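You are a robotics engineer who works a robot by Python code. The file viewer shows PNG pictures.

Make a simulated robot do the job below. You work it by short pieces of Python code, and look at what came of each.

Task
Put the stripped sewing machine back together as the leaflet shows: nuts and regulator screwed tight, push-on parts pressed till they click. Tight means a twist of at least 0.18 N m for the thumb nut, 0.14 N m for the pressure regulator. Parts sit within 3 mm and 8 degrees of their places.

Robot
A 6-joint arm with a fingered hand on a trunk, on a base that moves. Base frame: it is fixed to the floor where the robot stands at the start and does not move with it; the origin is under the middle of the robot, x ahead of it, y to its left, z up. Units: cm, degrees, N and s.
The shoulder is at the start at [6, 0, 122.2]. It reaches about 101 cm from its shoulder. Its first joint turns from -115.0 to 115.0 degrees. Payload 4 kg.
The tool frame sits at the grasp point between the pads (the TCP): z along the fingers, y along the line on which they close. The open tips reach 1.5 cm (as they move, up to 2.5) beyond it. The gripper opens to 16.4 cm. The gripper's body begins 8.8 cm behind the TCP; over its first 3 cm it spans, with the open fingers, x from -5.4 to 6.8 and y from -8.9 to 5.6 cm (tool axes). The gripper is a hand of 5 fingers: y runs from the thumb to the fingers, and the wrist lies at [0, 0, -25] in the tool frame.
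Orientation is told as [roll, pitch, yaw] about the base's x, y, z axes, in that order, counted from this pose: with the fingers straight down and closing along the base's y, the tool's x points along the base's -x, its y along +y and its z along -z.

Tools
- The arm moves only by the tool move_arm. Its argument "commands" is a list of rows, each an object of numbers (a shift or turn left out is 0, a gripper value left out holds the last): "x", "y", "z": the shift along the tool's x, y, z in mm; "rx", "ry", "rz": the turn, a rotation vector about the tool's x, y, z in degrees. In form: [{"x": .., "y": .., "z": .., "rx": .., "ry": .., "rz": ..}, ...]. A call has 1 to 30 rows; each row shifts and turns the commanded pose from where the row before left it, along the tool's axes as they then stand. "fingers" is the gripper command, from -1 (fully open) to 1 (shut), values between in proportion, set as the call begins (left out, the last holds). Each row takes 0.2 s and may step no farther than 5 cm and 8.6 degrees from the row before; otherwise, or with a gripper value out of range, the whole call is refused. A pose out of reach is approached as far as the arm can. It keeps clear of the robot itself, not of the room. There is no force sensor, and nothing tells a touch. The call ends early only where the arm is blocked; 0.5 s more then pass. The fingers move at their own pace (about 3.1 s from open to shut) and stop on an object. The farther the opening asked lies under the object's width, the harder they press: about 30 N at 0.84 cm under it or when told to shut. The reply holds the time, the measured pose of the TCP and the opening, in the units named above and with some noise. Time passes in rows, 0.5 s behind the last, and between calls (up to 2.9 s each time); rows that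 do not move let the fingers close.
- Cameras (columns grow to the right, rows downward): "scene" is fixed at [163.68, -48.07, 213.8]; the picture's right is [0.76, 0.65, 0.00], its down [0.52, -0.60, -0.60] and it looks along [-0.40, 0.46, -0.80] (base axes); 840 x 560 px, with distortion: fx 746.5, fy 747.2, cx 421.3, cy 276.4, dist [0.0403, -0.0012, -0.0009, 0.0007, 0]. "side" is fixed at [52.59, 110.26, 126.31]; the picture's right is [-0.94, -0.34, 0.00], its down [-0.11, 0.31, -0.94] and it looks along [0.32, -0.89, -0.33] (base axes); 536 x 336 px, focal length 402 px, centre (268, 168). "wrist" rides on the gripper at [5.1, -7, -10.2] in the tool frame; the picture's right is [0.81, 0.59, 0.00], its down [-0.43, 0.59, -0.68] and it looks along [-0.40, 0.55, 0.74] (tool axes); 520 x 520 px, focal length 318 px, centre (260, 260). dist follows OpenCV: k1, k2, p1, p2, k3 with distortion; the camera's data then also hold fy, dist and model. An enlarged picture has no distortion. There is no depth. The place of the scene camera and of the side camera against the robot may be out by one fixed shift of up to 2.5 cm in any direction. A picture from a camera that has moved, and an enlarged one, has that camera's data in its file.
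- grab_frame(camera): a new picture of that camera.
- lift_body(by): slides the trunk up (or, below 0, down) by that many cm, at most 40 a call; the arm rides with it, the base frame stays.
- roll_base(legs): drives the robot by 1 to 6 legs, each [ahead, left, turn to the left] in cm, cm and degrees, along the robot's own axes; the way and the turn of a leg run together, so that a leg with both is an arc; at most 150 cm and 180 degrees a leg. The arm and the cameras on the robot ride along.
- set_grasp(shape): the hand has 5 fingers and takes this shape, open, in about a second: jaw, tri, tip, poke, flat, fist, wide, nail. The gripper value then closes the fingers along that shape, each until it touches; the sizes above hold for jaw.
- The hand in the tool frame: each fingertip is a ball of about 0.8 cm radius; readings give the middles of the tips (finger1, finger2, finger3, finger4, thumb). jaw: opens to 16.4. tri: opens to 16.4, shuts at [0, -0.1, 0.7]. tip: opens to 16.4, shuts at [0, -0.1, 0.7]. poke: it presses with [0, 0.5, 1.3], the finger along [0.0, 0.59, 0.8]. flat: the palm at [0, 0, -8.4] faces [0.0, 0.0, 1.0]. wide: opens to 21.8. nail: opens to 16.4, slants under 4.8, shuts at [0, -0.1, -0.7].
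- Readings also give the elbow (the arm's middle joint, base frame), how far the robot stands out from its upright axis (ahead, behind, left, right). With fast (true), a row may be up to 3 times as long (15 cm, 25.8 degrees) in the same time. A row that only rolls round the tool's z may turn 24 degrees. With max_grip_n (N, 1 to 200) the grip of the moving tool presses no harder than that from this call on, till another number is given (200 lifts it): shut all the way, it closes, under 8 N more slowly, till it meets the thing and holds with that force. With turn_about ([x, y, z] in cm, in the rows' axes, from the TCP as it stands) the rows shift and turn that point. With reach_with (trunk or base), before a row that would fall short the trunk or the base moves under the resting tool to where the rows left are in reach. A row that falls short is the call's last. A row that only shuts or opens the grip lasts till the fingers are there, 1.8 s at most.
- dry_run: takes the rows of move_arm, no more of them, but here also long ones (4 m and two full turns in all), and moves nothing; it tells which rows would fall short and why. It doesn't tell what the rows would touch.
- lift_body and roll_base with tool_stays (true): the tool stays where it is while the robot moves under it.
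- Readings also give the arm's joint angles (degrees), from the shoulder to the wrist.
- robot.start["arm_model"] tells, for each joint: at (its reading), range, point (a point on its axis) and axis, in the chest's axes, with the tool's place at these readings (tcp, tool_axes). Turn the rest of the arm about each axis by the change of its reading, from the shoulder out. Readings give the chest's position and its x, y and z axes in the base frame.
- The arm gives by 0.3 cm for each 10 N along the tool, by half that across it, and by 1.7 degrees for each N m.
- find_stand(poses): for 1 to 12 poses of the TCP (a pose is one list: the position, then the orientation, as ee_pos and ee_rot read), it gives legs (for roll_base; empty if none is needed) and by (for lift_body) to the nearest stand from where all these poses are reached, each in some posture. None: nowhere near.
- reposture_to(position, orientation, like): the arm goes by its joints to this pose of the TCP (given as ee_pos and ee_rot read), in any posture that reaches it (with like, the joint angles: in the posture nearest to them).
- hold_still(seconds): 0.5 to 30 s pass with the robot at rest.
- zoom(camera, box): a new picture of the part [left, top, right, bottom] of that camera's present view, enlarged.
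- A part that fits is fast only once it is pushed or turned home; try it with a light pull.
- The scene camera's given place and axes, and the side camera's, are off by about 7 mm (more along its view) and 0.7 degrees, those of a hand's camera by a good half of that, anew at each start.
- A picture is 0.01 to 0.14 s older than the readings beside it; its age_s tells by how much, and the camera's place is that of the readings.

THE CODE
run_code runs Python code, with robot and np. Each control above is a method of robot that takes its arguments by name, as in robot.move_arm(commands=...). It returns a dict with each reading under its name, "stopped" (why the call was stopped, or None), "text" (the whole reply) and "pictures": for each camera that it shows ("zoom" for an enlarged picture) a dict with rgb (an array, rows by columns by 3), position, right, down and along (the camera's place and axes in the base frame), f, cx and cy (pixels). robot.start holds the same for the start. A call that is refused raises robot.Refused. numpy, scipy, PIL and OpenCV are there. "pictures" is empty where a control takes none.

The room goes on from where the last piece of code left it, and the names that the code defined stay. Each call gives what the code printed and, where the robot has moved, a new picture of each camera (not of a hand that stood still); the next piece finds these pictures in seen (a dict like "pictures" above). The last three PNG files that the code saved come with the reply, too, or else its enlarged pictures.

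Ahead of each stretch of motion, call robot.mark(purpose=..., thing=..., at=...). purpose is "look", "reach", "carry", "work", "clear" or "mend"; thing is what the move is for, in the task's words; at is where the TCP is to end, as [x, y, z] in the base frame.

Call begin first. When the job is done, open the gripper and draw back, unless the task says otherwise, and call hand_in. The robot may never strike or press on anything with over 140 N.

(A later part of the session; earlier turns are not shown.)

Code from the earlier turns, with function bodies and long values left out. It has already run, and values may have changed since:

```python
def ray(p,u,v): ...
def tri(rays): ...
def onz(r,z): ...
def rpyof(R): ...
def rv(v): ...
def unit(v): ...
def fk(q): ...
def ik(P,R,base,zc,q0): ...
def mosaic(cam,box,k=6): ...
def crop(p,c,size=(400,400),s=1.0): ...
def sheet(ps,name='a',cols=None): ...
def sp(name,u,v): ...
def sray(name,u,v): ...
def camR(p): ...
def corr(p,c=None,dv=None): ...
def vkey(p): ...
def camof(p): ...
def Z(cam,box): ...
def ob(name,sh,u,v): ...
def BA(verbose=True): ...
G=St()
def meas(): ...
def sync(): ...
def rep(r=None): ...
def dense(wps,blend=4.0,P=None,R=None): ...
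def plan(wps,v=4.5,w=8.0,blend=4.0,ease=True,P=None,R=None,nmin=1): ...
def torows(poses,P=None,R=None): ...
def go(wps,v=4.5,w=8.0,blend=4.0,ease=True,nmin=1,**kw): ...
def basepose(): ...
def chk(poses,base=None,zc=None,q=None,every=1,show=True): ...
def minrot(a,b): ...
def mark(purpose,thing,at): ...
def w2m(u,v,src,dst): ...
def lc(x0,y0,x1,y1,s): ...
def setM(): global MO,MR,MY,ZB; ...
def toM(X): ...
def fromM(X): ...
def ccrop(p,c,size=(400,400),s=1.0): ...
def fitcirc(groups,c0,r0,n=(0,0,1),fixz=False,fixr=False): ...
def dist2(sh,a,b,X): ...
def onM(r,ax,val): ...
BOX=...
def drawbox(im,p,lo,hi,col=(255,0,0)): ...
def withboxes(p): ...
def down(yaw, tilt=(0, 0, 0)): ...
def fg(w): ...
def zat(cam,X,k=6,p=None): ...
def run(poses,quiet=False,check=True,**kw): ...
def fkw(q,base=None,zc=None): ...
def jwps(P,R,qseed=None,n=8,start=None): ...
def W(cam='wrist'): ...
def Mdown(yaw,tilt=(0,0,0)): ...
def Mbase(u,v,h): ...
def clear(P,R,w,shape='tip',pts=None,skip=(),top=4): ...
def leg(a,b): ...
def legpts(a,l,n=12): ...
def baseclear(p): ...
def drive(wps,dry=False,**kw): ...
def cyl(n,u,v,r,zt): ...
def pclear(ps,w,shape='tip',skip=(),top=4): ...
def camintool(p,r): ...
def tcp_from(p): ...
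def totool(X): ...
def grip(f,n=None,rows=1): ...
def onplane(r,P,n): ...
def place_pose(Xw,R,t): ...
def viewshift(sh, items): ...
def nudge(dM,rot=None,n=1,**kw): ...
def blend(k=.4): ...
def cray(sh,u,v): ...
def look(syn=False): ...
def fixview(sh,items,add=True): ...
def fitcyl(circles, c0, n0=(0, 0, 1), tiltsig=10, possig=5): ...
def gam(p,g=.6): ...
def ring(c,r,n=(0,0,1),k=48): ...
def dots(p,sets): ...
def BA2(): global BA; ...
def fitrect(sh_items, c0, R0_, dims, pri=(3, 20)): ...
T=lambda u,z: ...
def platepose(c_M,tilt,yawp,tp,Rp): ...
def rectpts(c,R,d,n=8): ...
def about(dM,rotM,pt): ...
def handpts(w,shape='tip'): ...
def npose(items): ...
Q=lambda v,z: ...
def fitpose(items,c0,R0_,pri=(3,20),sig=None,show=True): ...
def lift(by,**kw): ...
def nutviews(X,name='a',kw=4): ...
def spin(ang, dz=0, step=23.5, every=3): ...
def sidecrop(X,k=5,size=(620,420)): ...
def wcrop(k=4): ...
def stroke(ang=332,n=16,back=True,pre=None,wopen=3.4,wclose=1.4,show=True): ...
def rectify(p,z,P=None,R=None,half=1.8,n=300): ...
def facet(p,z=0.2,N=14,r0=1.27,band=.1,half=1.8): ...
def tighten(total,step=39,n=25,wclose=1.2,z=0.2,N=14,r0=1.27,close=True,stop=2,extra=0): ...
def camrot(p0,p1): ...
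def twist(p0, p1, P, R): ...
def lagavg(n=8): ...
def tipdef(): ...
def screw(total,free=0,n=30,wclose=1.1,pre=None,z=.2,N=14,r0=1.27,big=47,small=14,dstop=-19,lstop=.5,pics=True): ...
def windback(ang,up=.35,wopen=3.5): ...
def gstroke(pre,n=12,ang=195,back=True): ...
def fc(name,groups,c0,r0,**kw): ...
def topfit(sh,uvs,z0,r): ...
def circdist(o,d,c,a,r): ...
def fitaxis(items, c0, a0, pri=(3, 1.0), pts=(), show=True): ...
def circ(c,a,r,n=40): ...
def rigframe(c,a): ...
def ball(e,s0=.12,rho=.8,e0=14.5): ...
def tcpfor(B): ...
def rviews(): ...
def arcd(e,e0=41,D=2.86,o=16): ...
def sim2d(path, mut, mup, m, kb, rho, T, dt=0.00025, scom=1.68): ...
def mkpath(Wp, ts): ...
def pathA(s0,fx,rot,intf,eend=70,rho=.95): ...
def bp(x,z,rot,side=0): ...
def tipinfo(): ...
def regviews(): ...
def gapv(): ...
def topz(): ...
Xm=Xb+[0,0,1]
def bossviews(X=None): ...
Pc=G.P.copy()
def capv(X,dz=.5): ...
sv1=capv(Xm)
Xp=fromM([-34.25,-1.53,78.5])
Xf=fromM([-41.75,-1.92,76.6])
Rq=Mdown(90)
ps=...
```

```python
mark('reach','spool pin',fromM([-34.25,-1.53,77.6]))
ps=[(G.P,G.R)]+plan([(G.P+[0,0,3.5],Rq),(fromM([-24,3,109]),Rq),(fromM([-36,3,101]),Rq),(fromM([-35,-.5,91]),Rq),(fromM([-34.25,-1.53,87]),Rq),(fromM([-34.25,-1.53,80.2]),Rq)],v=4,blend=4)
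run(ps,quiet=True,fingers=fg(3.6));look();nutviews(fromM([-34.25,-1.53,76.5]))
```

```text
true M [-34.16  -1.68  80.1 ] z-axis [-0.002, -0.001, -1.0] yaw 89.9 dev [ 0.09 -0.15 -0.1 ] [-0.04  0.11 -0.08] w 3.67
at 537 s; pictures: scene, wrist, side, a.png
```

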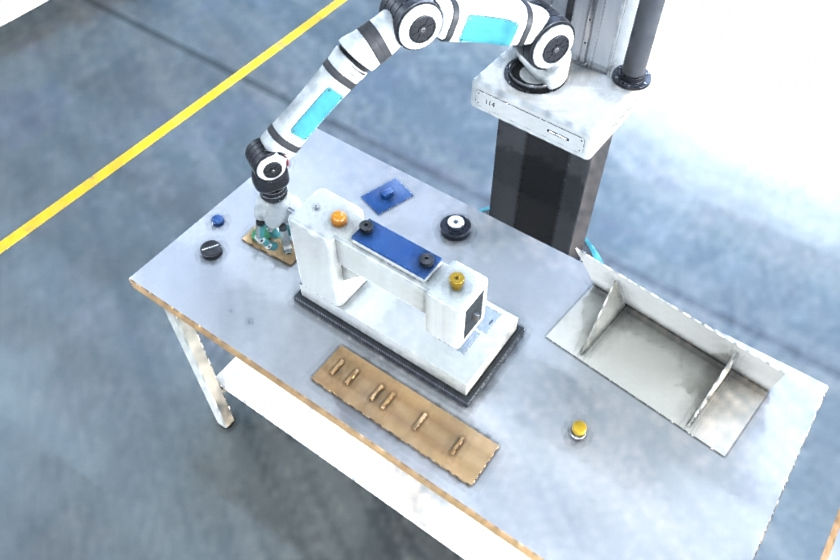

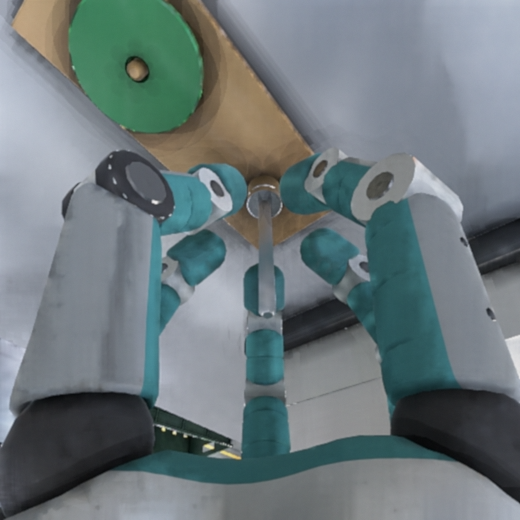

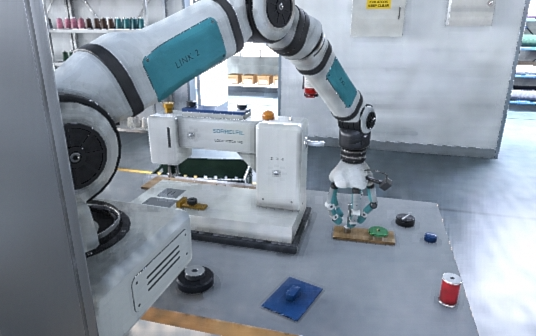

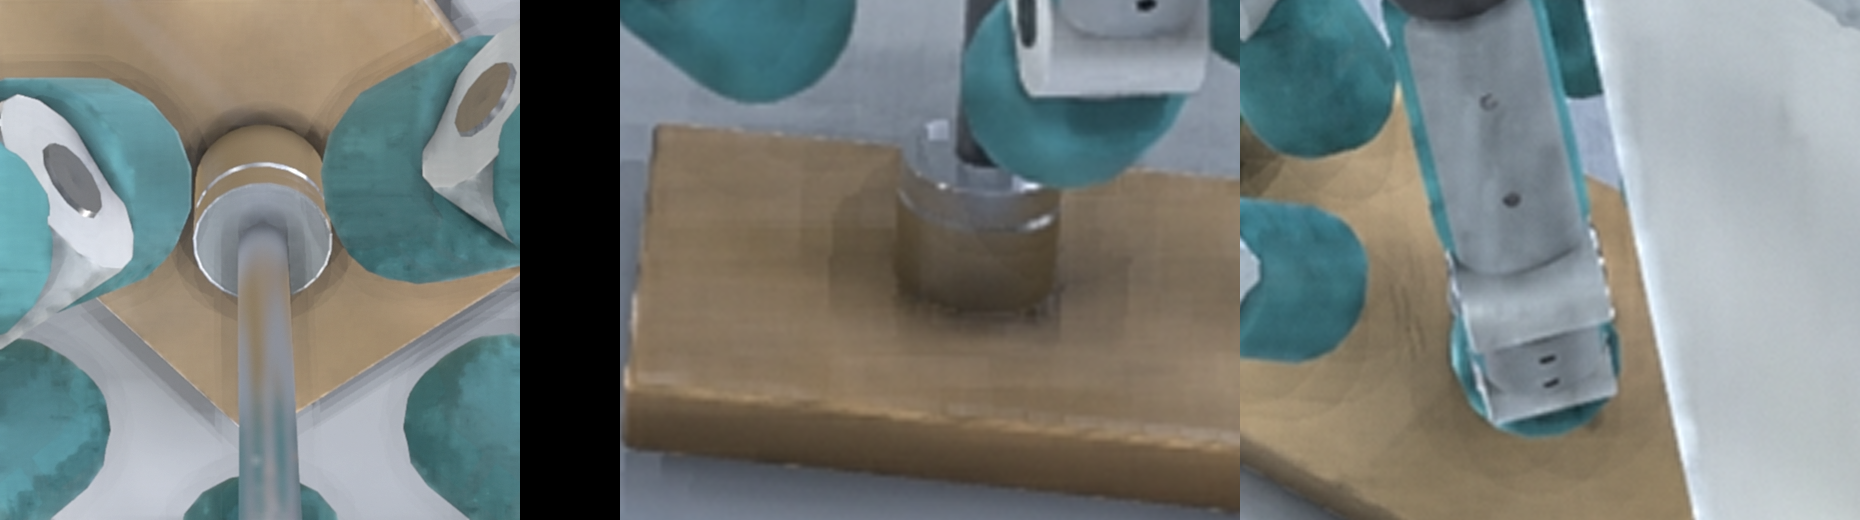

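```python
c1,_=fc('base top w',[('a',[(193,238),(205,202),(235,185),(262,182),(300,190),(326,215),(331,240),(318,278),(296,295),(236,295),(205,275)])],fromM([-34.25,-1.53,77.08]),.83,fixz=True)
c2,_=fc('base bot',[('a',[(200,160),(225,133),(260,125),(295,133),(320,158),(897,280),(925,303),(975,312),(1025,305),(1056,285)])],fromM([-34.25,-1.53,75.6]),.85)
print('tool',((c1-G.aP)@G.aR).round(2),toM(c1)-toM(G.aP))
```

```text
base top w [-34.21  -1.52  77.08] 0.862 0.033
base bot [-34.2   -1.54  75.68] 0.863 0.028
tool [ 0.16 -0.05  3.02] [-0.05  0.15 -3.02]
at 537 s; pictures: none, as the robot has not moved
```

```python
P0=G.P+MR@np.array([-.13,.19,0])
run([(P0-[0,0,z],G.R) for z in (.9,1.9,2.48)],quiet=True)
run([(G.P,G.R)]*4,quiet=True,fingers=fg(.6),max_grip_n=10);look();print(G.r['fingertips'])
mark('carry','spool pin',fromM([-18.28,-4.82,104.9]))
run([(G.P+[0,0,z],G.R) for z in (.5,1.3,2.2,3.0)],quiet=True);look();print(G.r['fingertips']);nutviews(G.aP-[0,0,1.3],kw=3)
```

```text
true M [-34.32  -1.54  77.74] z-axis [0.0, -0.001, -1.0] yaw 90.0 dev [ 0.06 -0.2   0.02] [-0.07 -0.01 -0.04] w 1.27
[[1.26, -0.41, 0.69], [0.82, 1.07, 0.66], [-0.94, 1.18, 0.61], [-1.37, -0.53, 0.63], [-0.03, -1.38, 0.61]]
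  true M [-34.29  -1.46  80.66] z-axis [0.001, -0.002, -1.0] yaw 90.0 dev [ 0.09 -0.12 -0.06] [-0.12 -0.06  0.04] w 1.27
[[1.26, -0.41, 0.69], [0.82, 1.07, 0.66], [-0.94, 1.18, 0.61], [-1.37, -0.53, 0.63], [-0.03, -1.38, 0.61]]
at 541 s; pictures: scene, wrist, side, a.png
```

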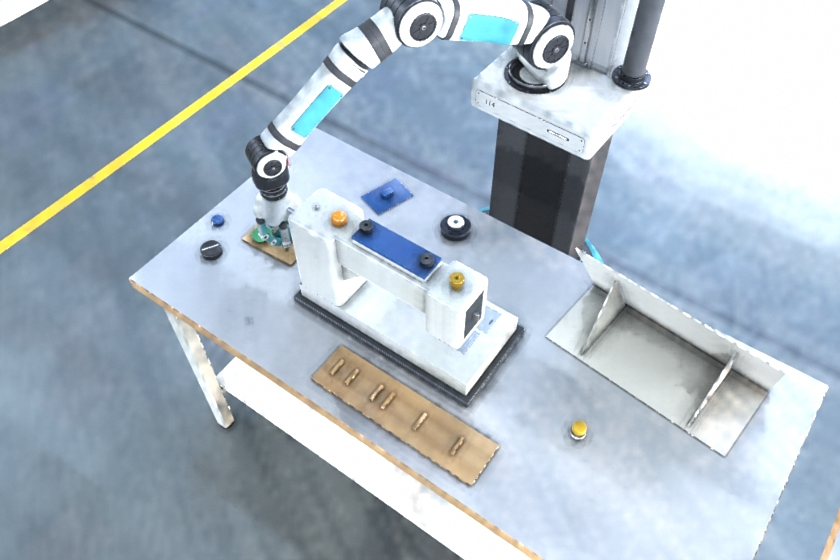

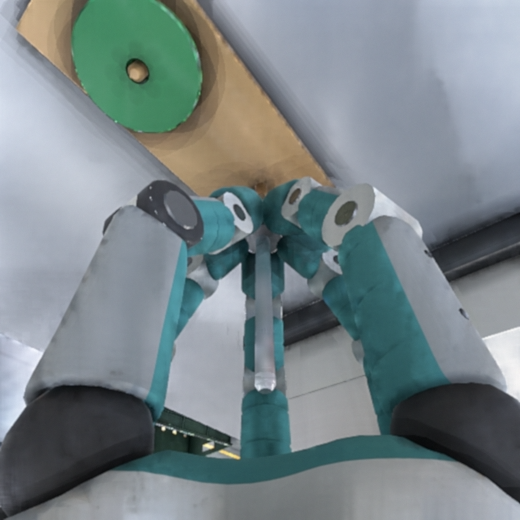

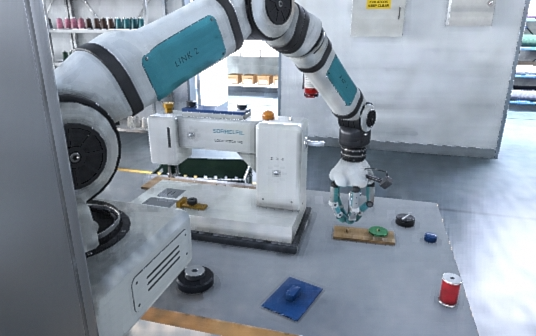

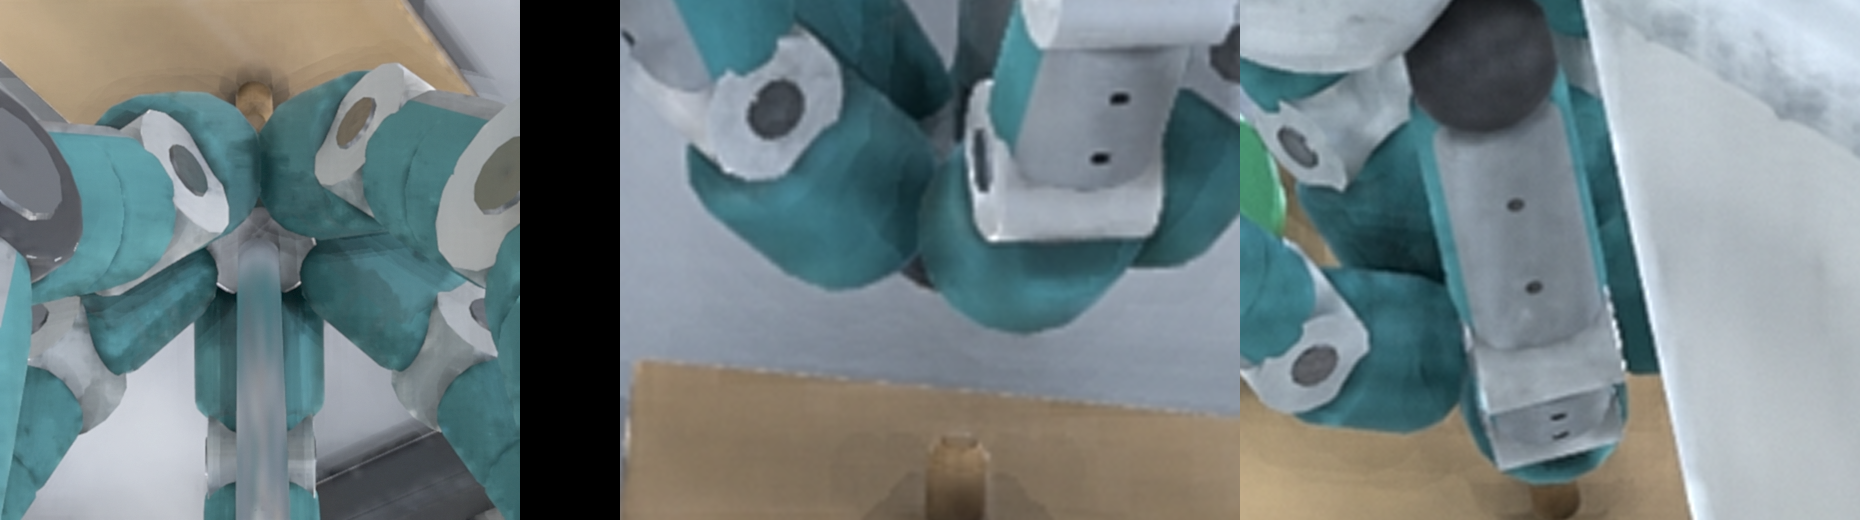

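```python
Xpeg,e=tri([cray('a',255,116),cray('a',958,442)]);print(toM(Xpeg),e,((Xpeg-G.aP)@G.aR).round(2))
wpeg=G.w;pegP,pegR=G.aP.copy(),G.aR.copy()
BOX.pop('pin',None);blend(.5)
Xst=fromM([-18.28,-4.82,103.75]);Ph=np.r_[Xst[:2],108.6]
ps=plan([(fromM([-35.5,0,88]),Rq),(fromM([-36,2,101]),Rq),(fromM([-27,0,109]),Rq),(Ph,Rq)],v=3.4,blend=5);pclear(ps,1.3,'jaw')
run(ps,quiet=True);look();print(G.r['fingertips'])
Xm=Xst+[0,0,2.0]
sheet([gam(zat('wrist',Xst+[0,0,3.2],3,G.w),.9),crop(zat('side',Xm,6),Xm+[0,0,.8],(620,620),2.9),crop(zat('scene',Xm,6),Xm+[0,0,.8],(620,620),2.4)],'a')
```

```text
[-34.25  -1.51  76.46] [0.05 0.05] [-0.04  0.03  4.2 ]
14 rows, ikerr 0.00 q end [  11.   35.    0.   68.   -0.   76. -102.] min [  11.   32.    0.   68.   -0.   52. -119.] max [  27.   56.    0.   75.   -0.   76. -102.] [(3.16, 'spstud', 'f3', 12), (3.24, 'spstud', 'f2', 13), (3.25, 'spstud', 'f4', 13), (3.26, 'spstud', 'f1', 13)]
  true M [-17.91  -4.72 108.65] z-axis [-0.003, -0.001, -1.0] yaw 90.0 dev [0.37 0.1  0.05] [-0.06  0.18  0.04] w 1.22
[[1.26, -0.41, 0.69], [0.82, 1.07, 0.66], [-0.94, 1.18, 0.61], [-1.37, -0.53, 0.63], [-0.03, -1.38, 0.61]]
at 544 s; pictures: scene, wrist, side, a.png
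```

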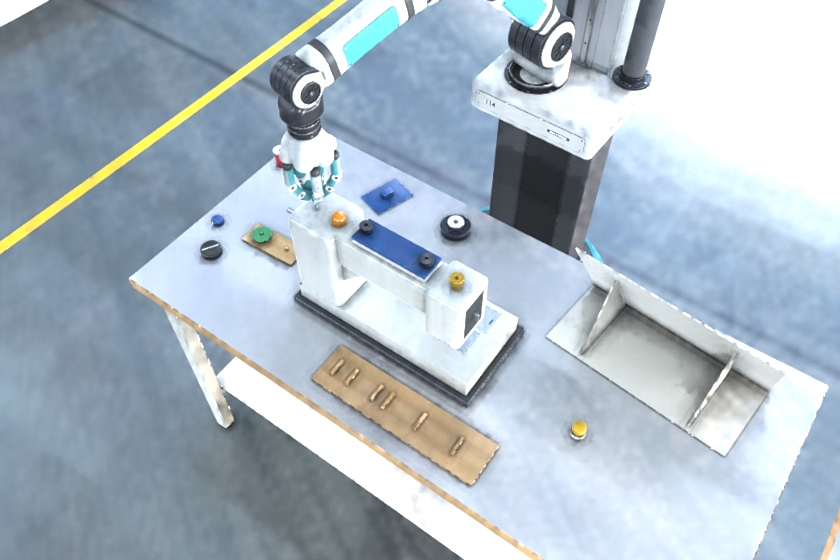

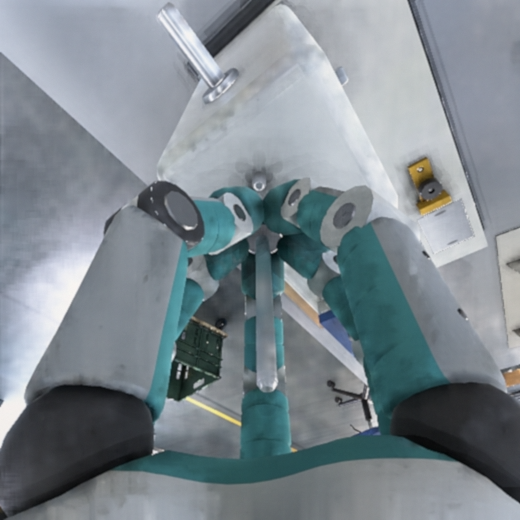

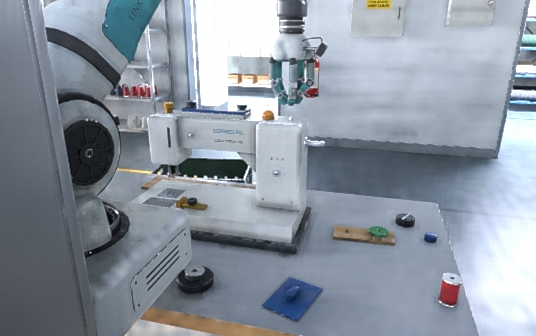

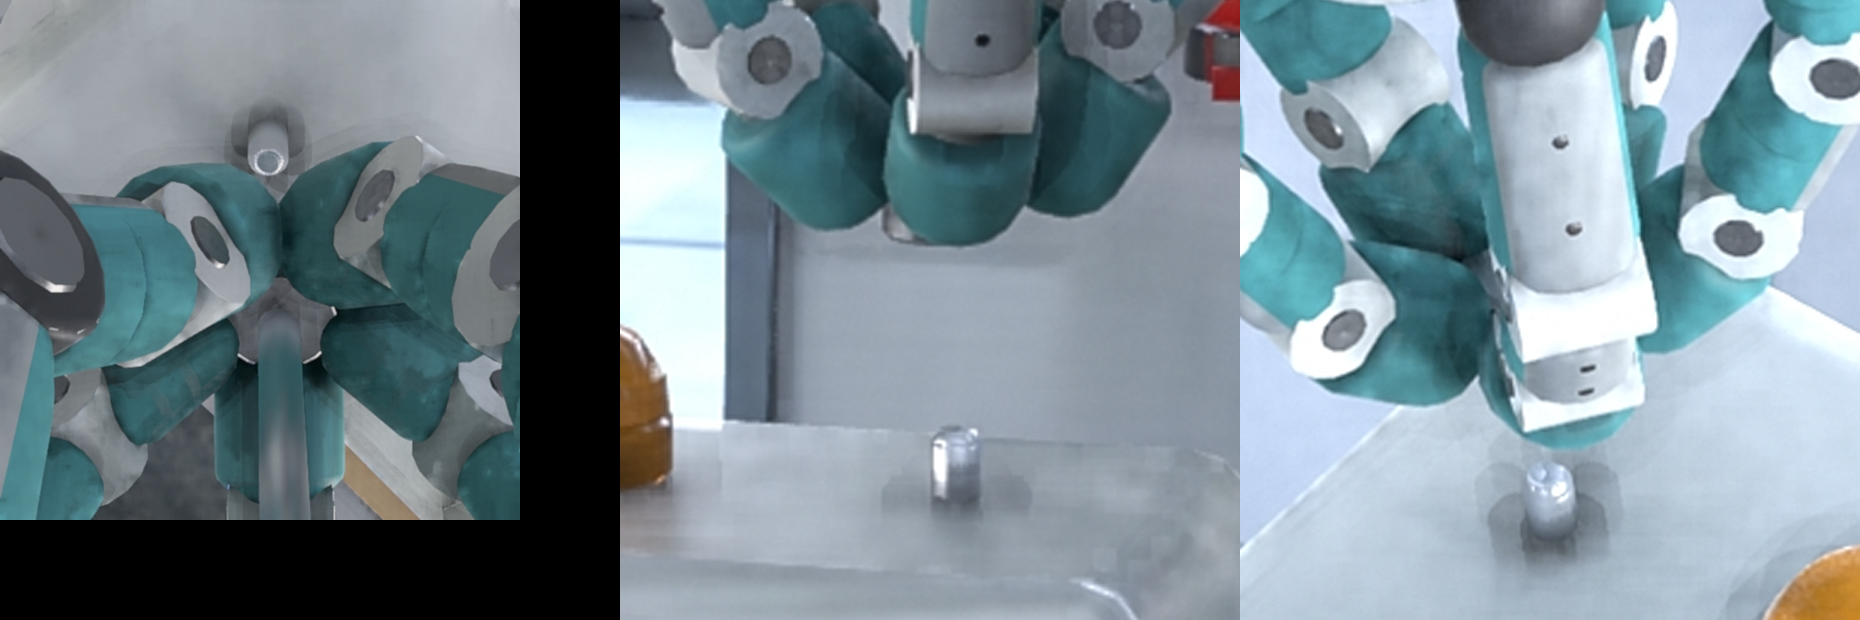

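```python
Xs,e=tri([cray('a',268,161),cray('a',956,430),cray('a',1547,474)]);print('stud',toM(Xs),e)
Xw=onz(cray('a',268,161),103.77);print('stud tool',((Xw-G.aP)@G.aR).round(2),toM(Xw))
cw,_=fc('base top',[('a',[(226,318),(238,352),(256,362),(303,362),(322,352),(334,315)])],G.aP-[0,0,.62],.85,fixr=True,fixz=True);print('base top tool',((cw-G.aP)@G.aR).round(2))
# rod tip from the full wrist picture
o,d=ray(corr(G.w),267,384);Xt=onz((o,d),G.aP[2]+6.14);print('tip tool',((Xt-G.aP)@G.aR).round(2))
cb_,_=fc('base bottom',[('a',[(884,228),(895,237),(915,241)])],G.aP-[0,0,2.05],.85,fixr=True,fixz=True)
zs=zat('side',G.aP+[0,0,2],6);zc=zat('scene',G.aP+[0,0,2],6)
sheet([crop(zs,G.aP+[0,0,3],(620,700),2.5),crop(zc,G.aP+[0,0,2],(620,700),2.3),gam(zat('wrist',G.aP+[0,0,4],2.5,G.w),.8)],'b')
```

```text
stud [-18.21  -4.81 103.81] [0.08 0.03 0.07]
stud tool [-0.06 -0.19  4.88] [-18.12  -4.79 103.77]
base top [-17.81  -4.79 108.03] 0.85 0.052
base top tool [-0.07  0.1   0.62]
tip tool [ 0.16 -0.19 -6.14]
base bottom [-17.94  -4.93 106.6 ] 0.85 0.004
at 544 s; pictures: b.png
```

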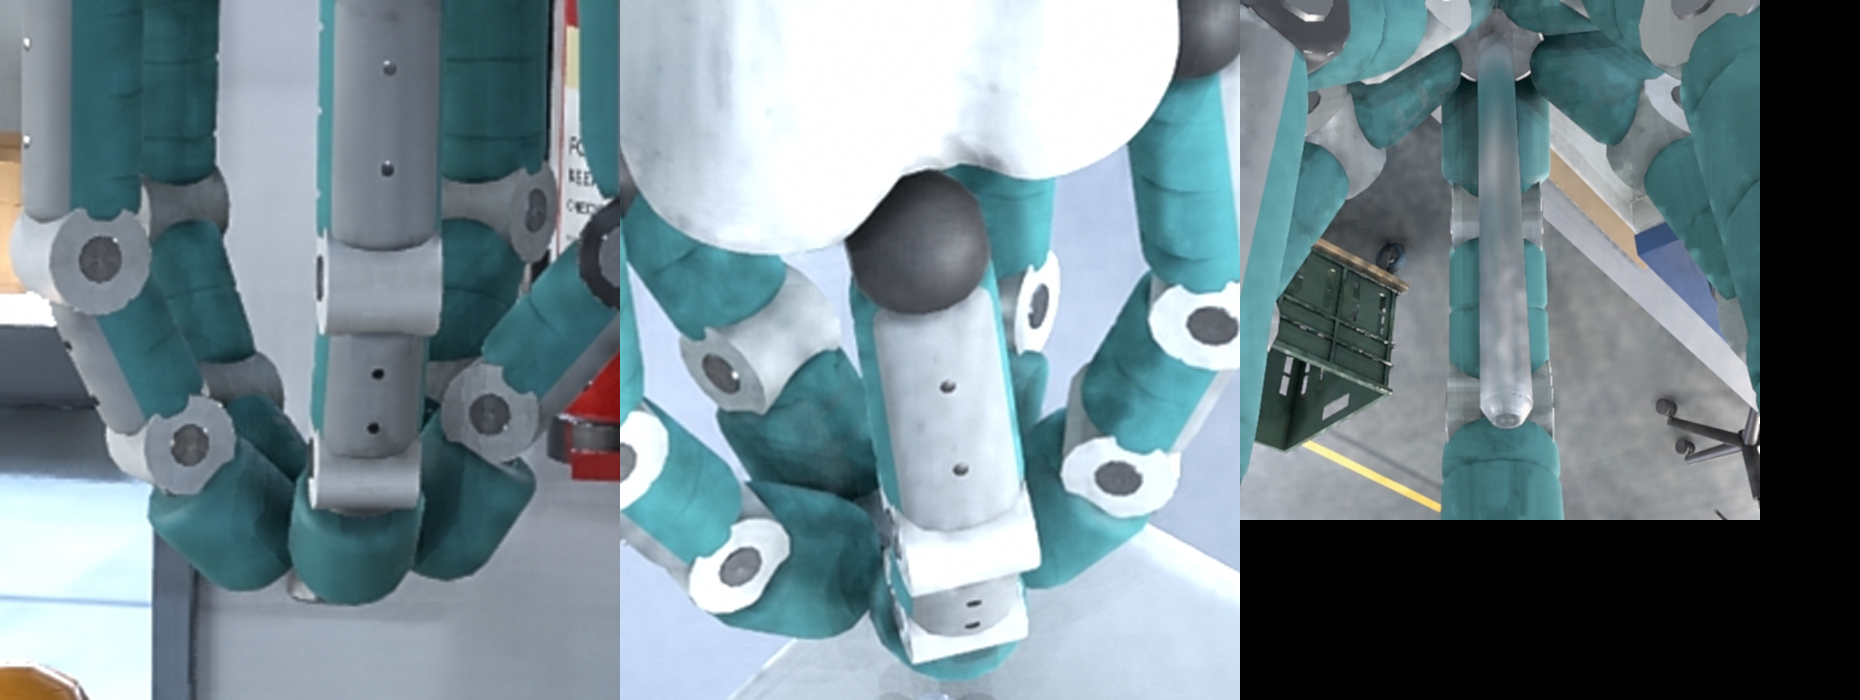

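```python
P0=G.P+MR@np.array([-.26,0,0])
run([(P0-[0,0,z],G.R) for z in (.8,1.8,2.4,2.62)],quiet=True);look();Xm=Xst+[0,0,.2];bossviews()
```

```text
true M [-18.45  -4.81 106.  ] z-axis [-0.002, 0.001, -1.0] yaw 90.0 dev [0.09 0.01 0.02] [0.03 0.11 0.02] w 1.21
at 545 s; pictures: scene, wrist, side, a.png
```

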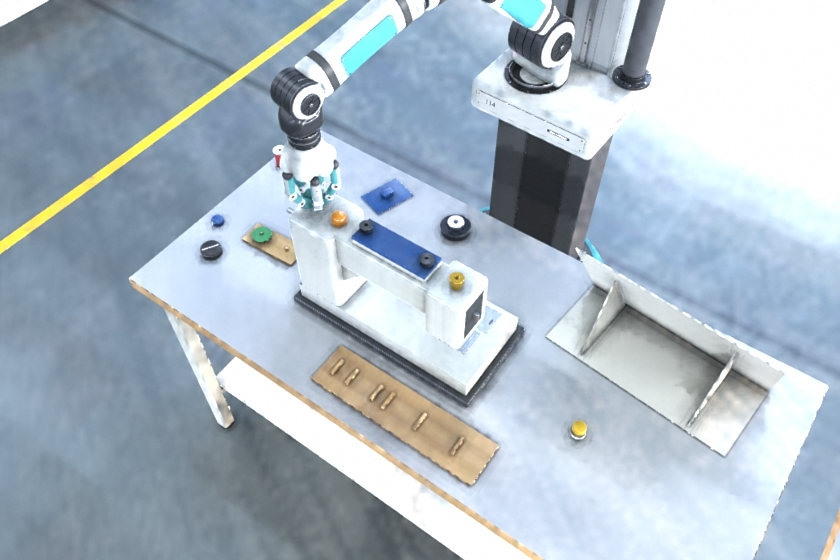

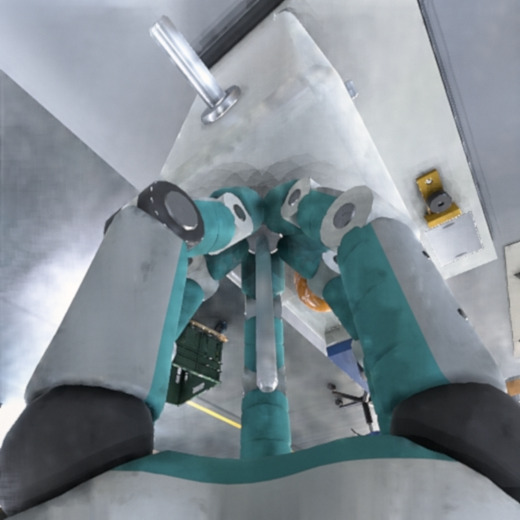

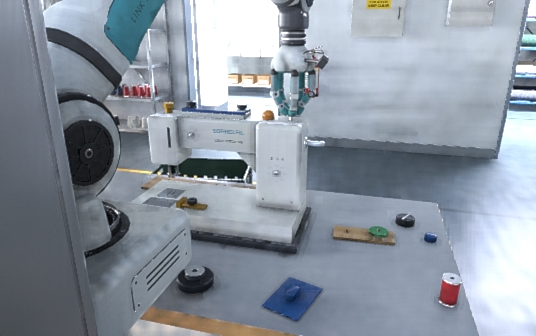

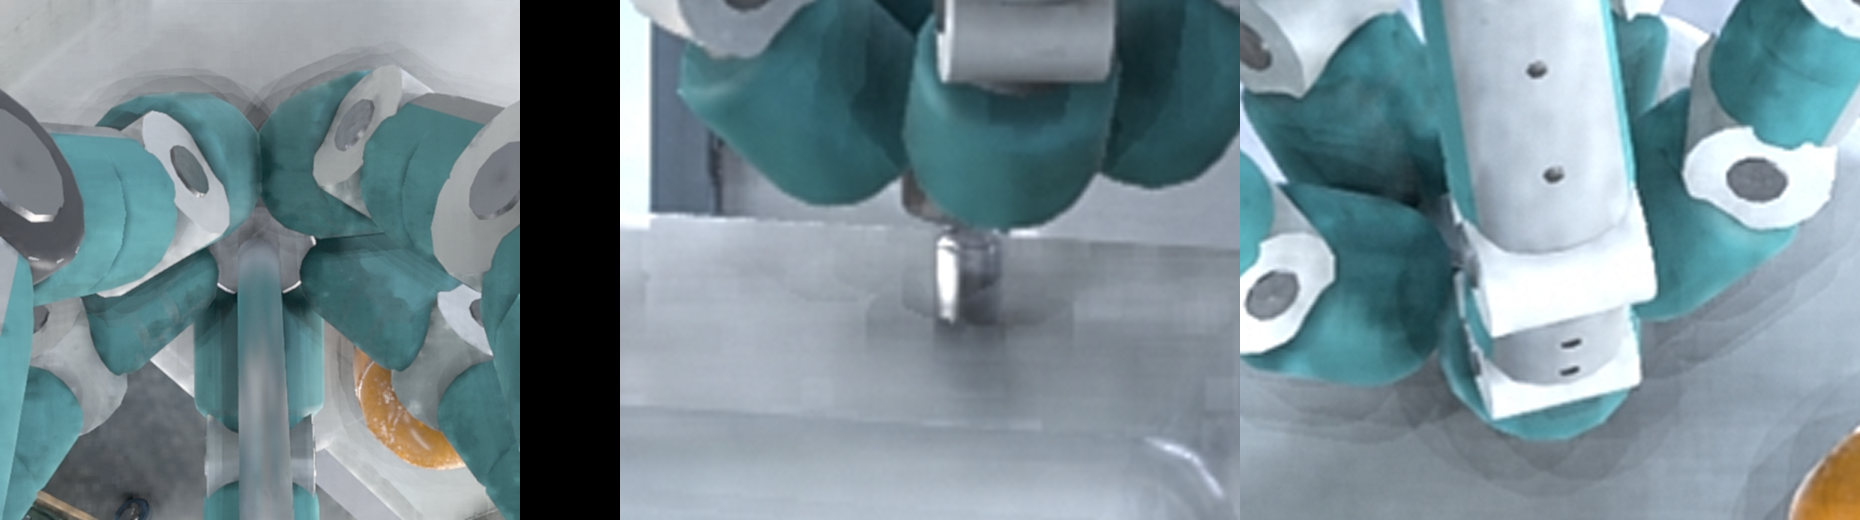

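```python
P0=G.P+MR@np.array([.13,0,0])
run([(P0-[0,0,z],G.R) for z in (0,.15,.4,.7,1.0)],quiet=True);look();print(G.r['fingertips']);bossviews()
```

```text
true M [-18.25  -4.78 105.37] z-axis [-0.001, -0.002, -1.0] yaw 90.0 dev [0.16 0.04 0.39] [-0.13  0.06 -0.02] w 1.3
[[1.14, -0.58, 0.56], [0.78, 1.17, 0.63], [-0.71, 1.21, 0.55], [-1.3, -0.52, 0.58], [0.02, -1.31, 0.57]]
at 547 s; pictures: scene, wrist, side, a.png
```

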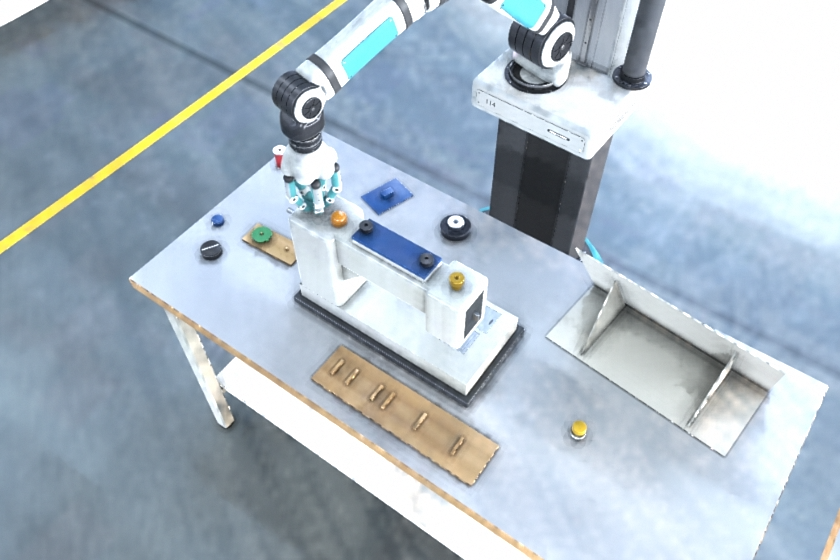

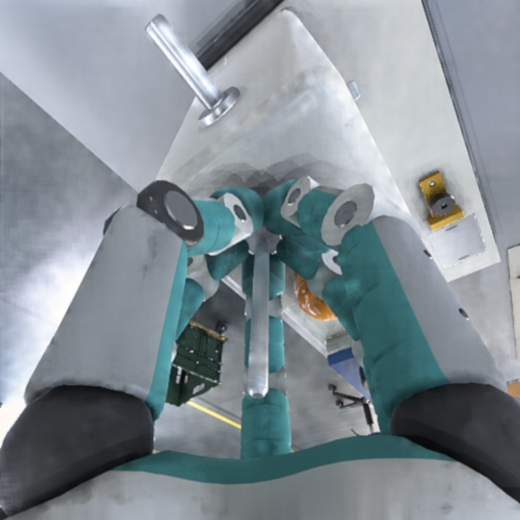

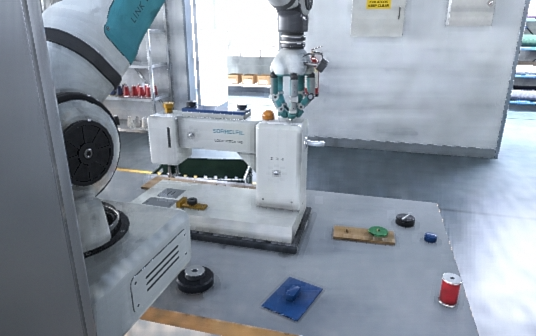

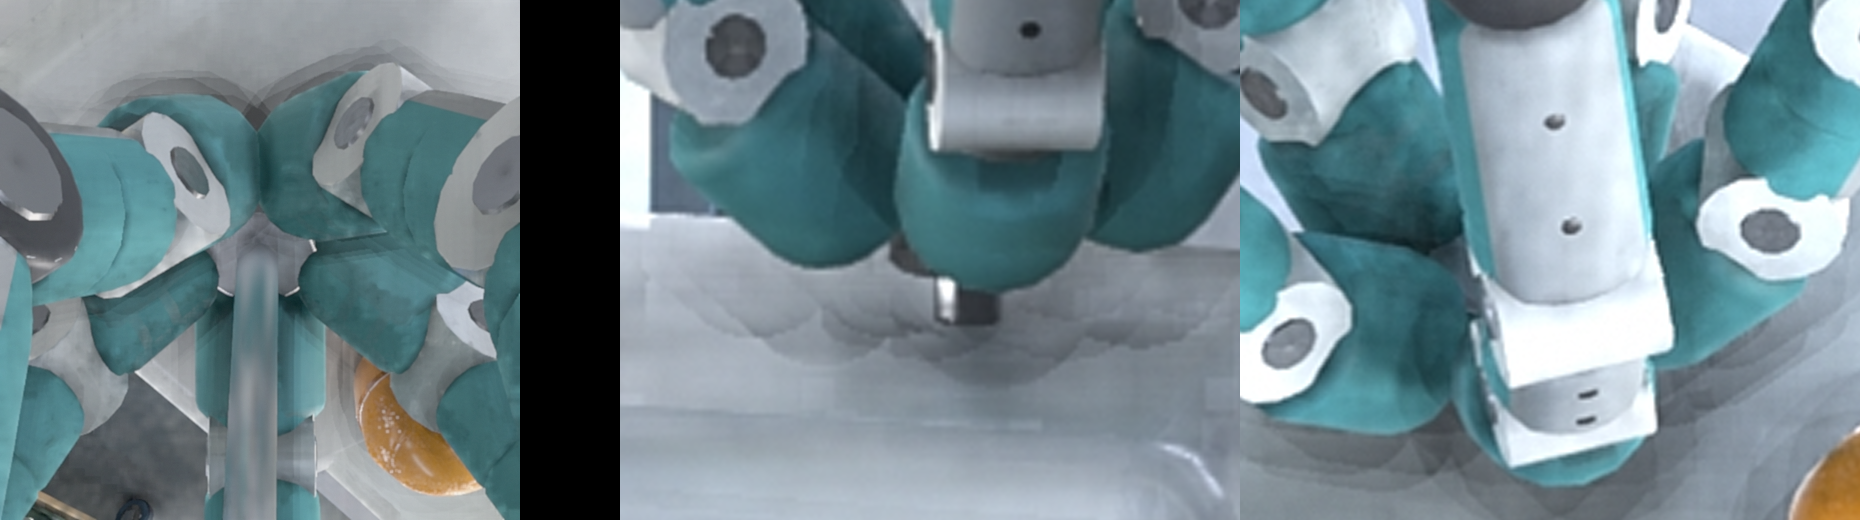

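```python
mark('work','spool pin',G.P-[0,0,.3])
P0=G.P+MR@np.array([0,.03,0])
run([(P0,G.R)]+[(P0-[0,0,z],G.R) for z in (.15,.3,.45)],quiet=True,fingers=fg(.2),max_grip_n=22);look();print(G.r['fingertips']);bossviews()
```

```text
true M [-18.3   -4.81 105.09] z-axis [-0.001, -0.005, -1.0] yaw 90.0 dev [ 0.11 -0.02  0.56] [-0.3   0.07 -0.04] w 1.31
[[1.15, -0.39, 0.59], [0.78, 1.17, 0.63], [-0.8, 1.08, 0.56], [-1.29, -0.45, 0.63], [0.02, -1.31, 0.57]]
at 548 s; pictures: scene, wrist, side, a.png
```

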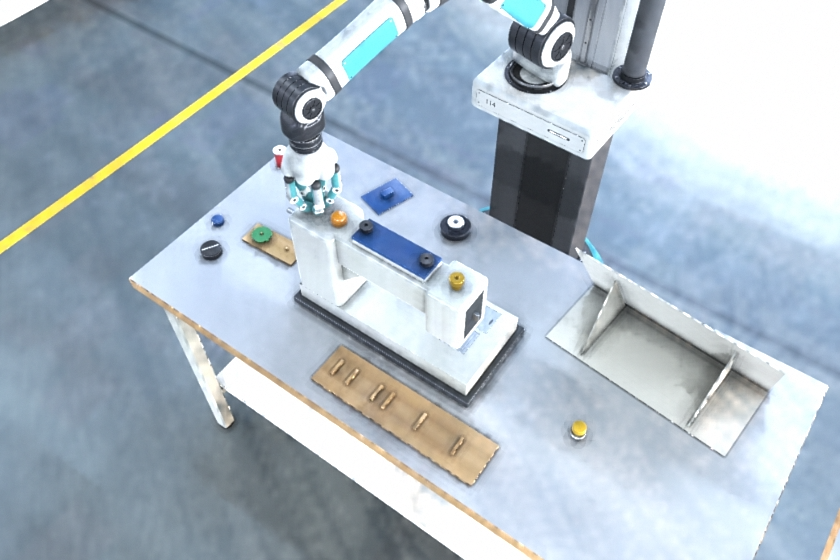

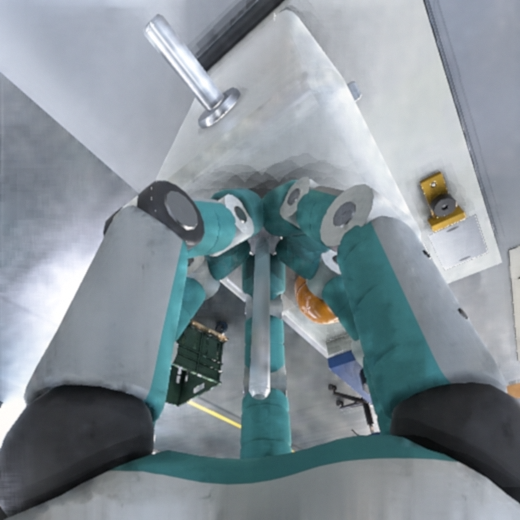

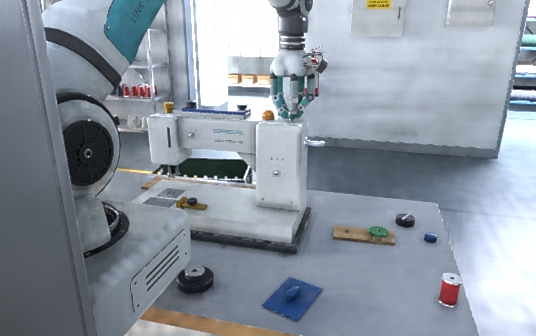

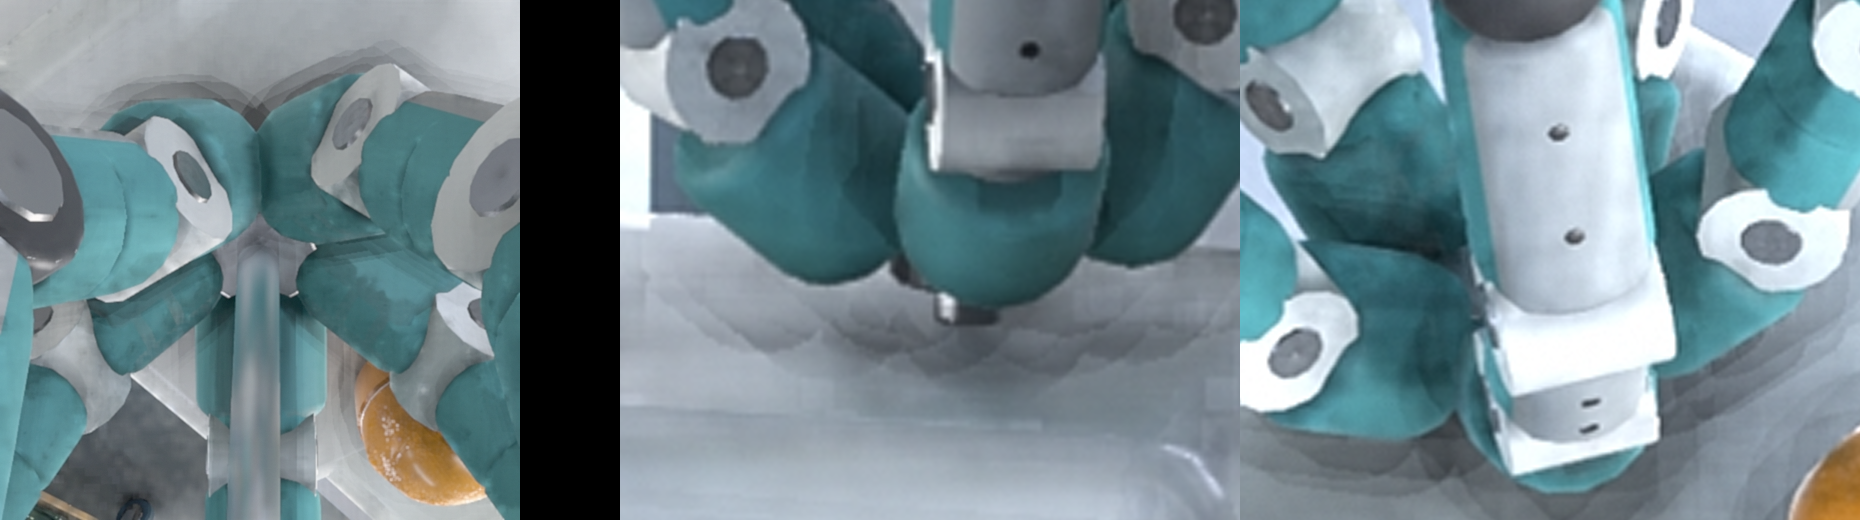

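```python
P0=G.P.copy()
run([(P0-[0,0,z],G.R) for z in (.2,.4,.6,.75)],quiet=True,max_grip_n=28);look();print(G.r['fingertips']);bossviews()
```

```text
true M [-18.34  -4.7  104.61] z-axis [-0.001, -0.007, -1.0] yaw 90.1 dev [0.07 0.09 0.83] [-0.43  0.08  0.08] w 1.35
[[1.15, -0.39, 0.59], [0.74, 1.13, 0.59], [-0.81, 1.09, 0.52], [-1.26, -0.42, 0.63], [-0.02, -1.22, 0.5]]
at 549 s; pictures: scene, wrist, side, a.png
```

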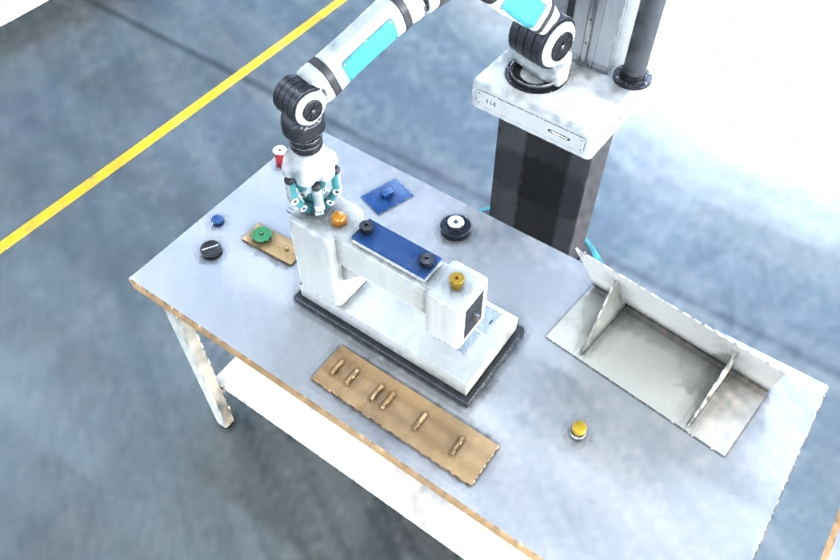

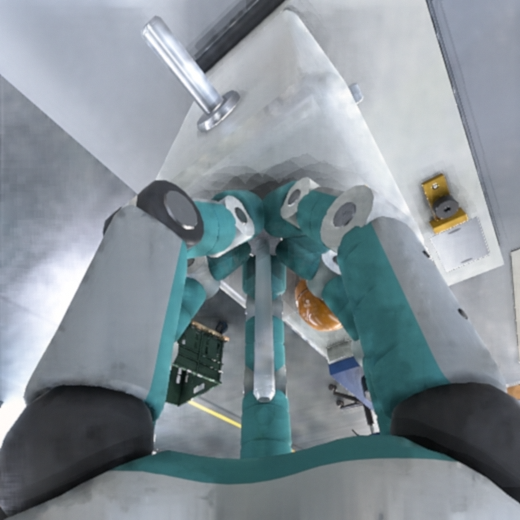

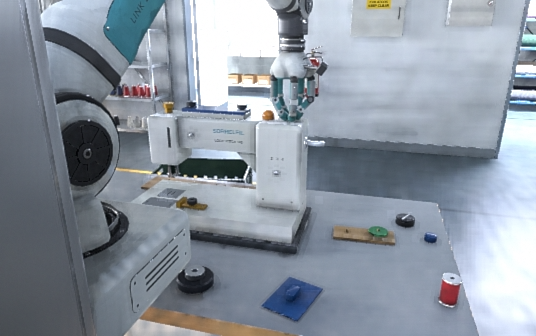

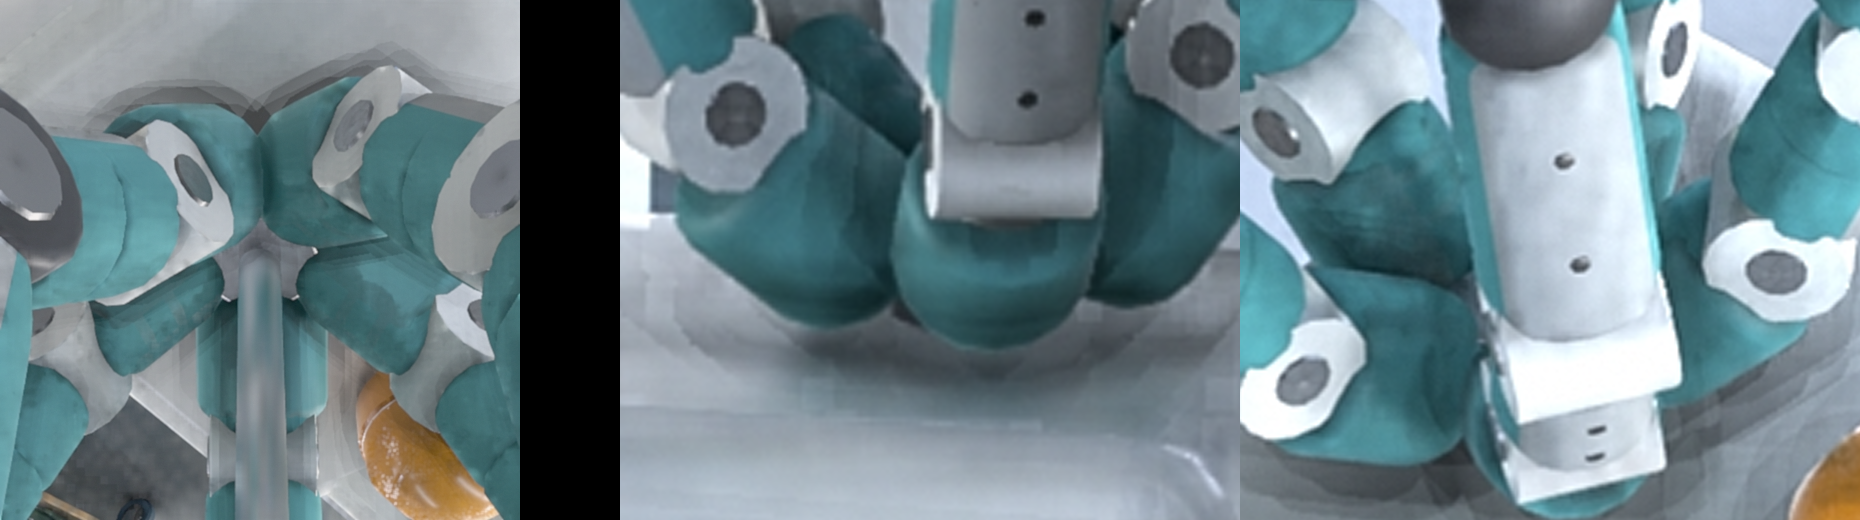

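```python
sv1=capv(Xm);Pa=G.P+[0,0,.83]
run([(Pa-[0,0,.3],G.R),(Pa,G.R),(Pa+[0,0,.2],G.R),(Pa+[0,0,.42],G.R)],quiet=True,max_grip_n=5);look();print(G.r['fingertips'])
sheet([sv1,capv(Xm),wcrop(3)],'a')
```

```text
true M [-18.21  -4.86 104.86] z-axis [-0.002, -0.0, -1.0] yaw 90.0 dev [ 0.2  -0.07 -0.17] [-0.01  0.12 -0.01] w 1.32
[[1.36, -0.52, 0.7], [0.91, 1.04, 0.75], [-0.93, 1.13, 0.61], [-1.3, -0.49, 0.67], [0.02, -1.47, 0.6]]
at 550 s; pictures: scene, wrist, side, a.png
```

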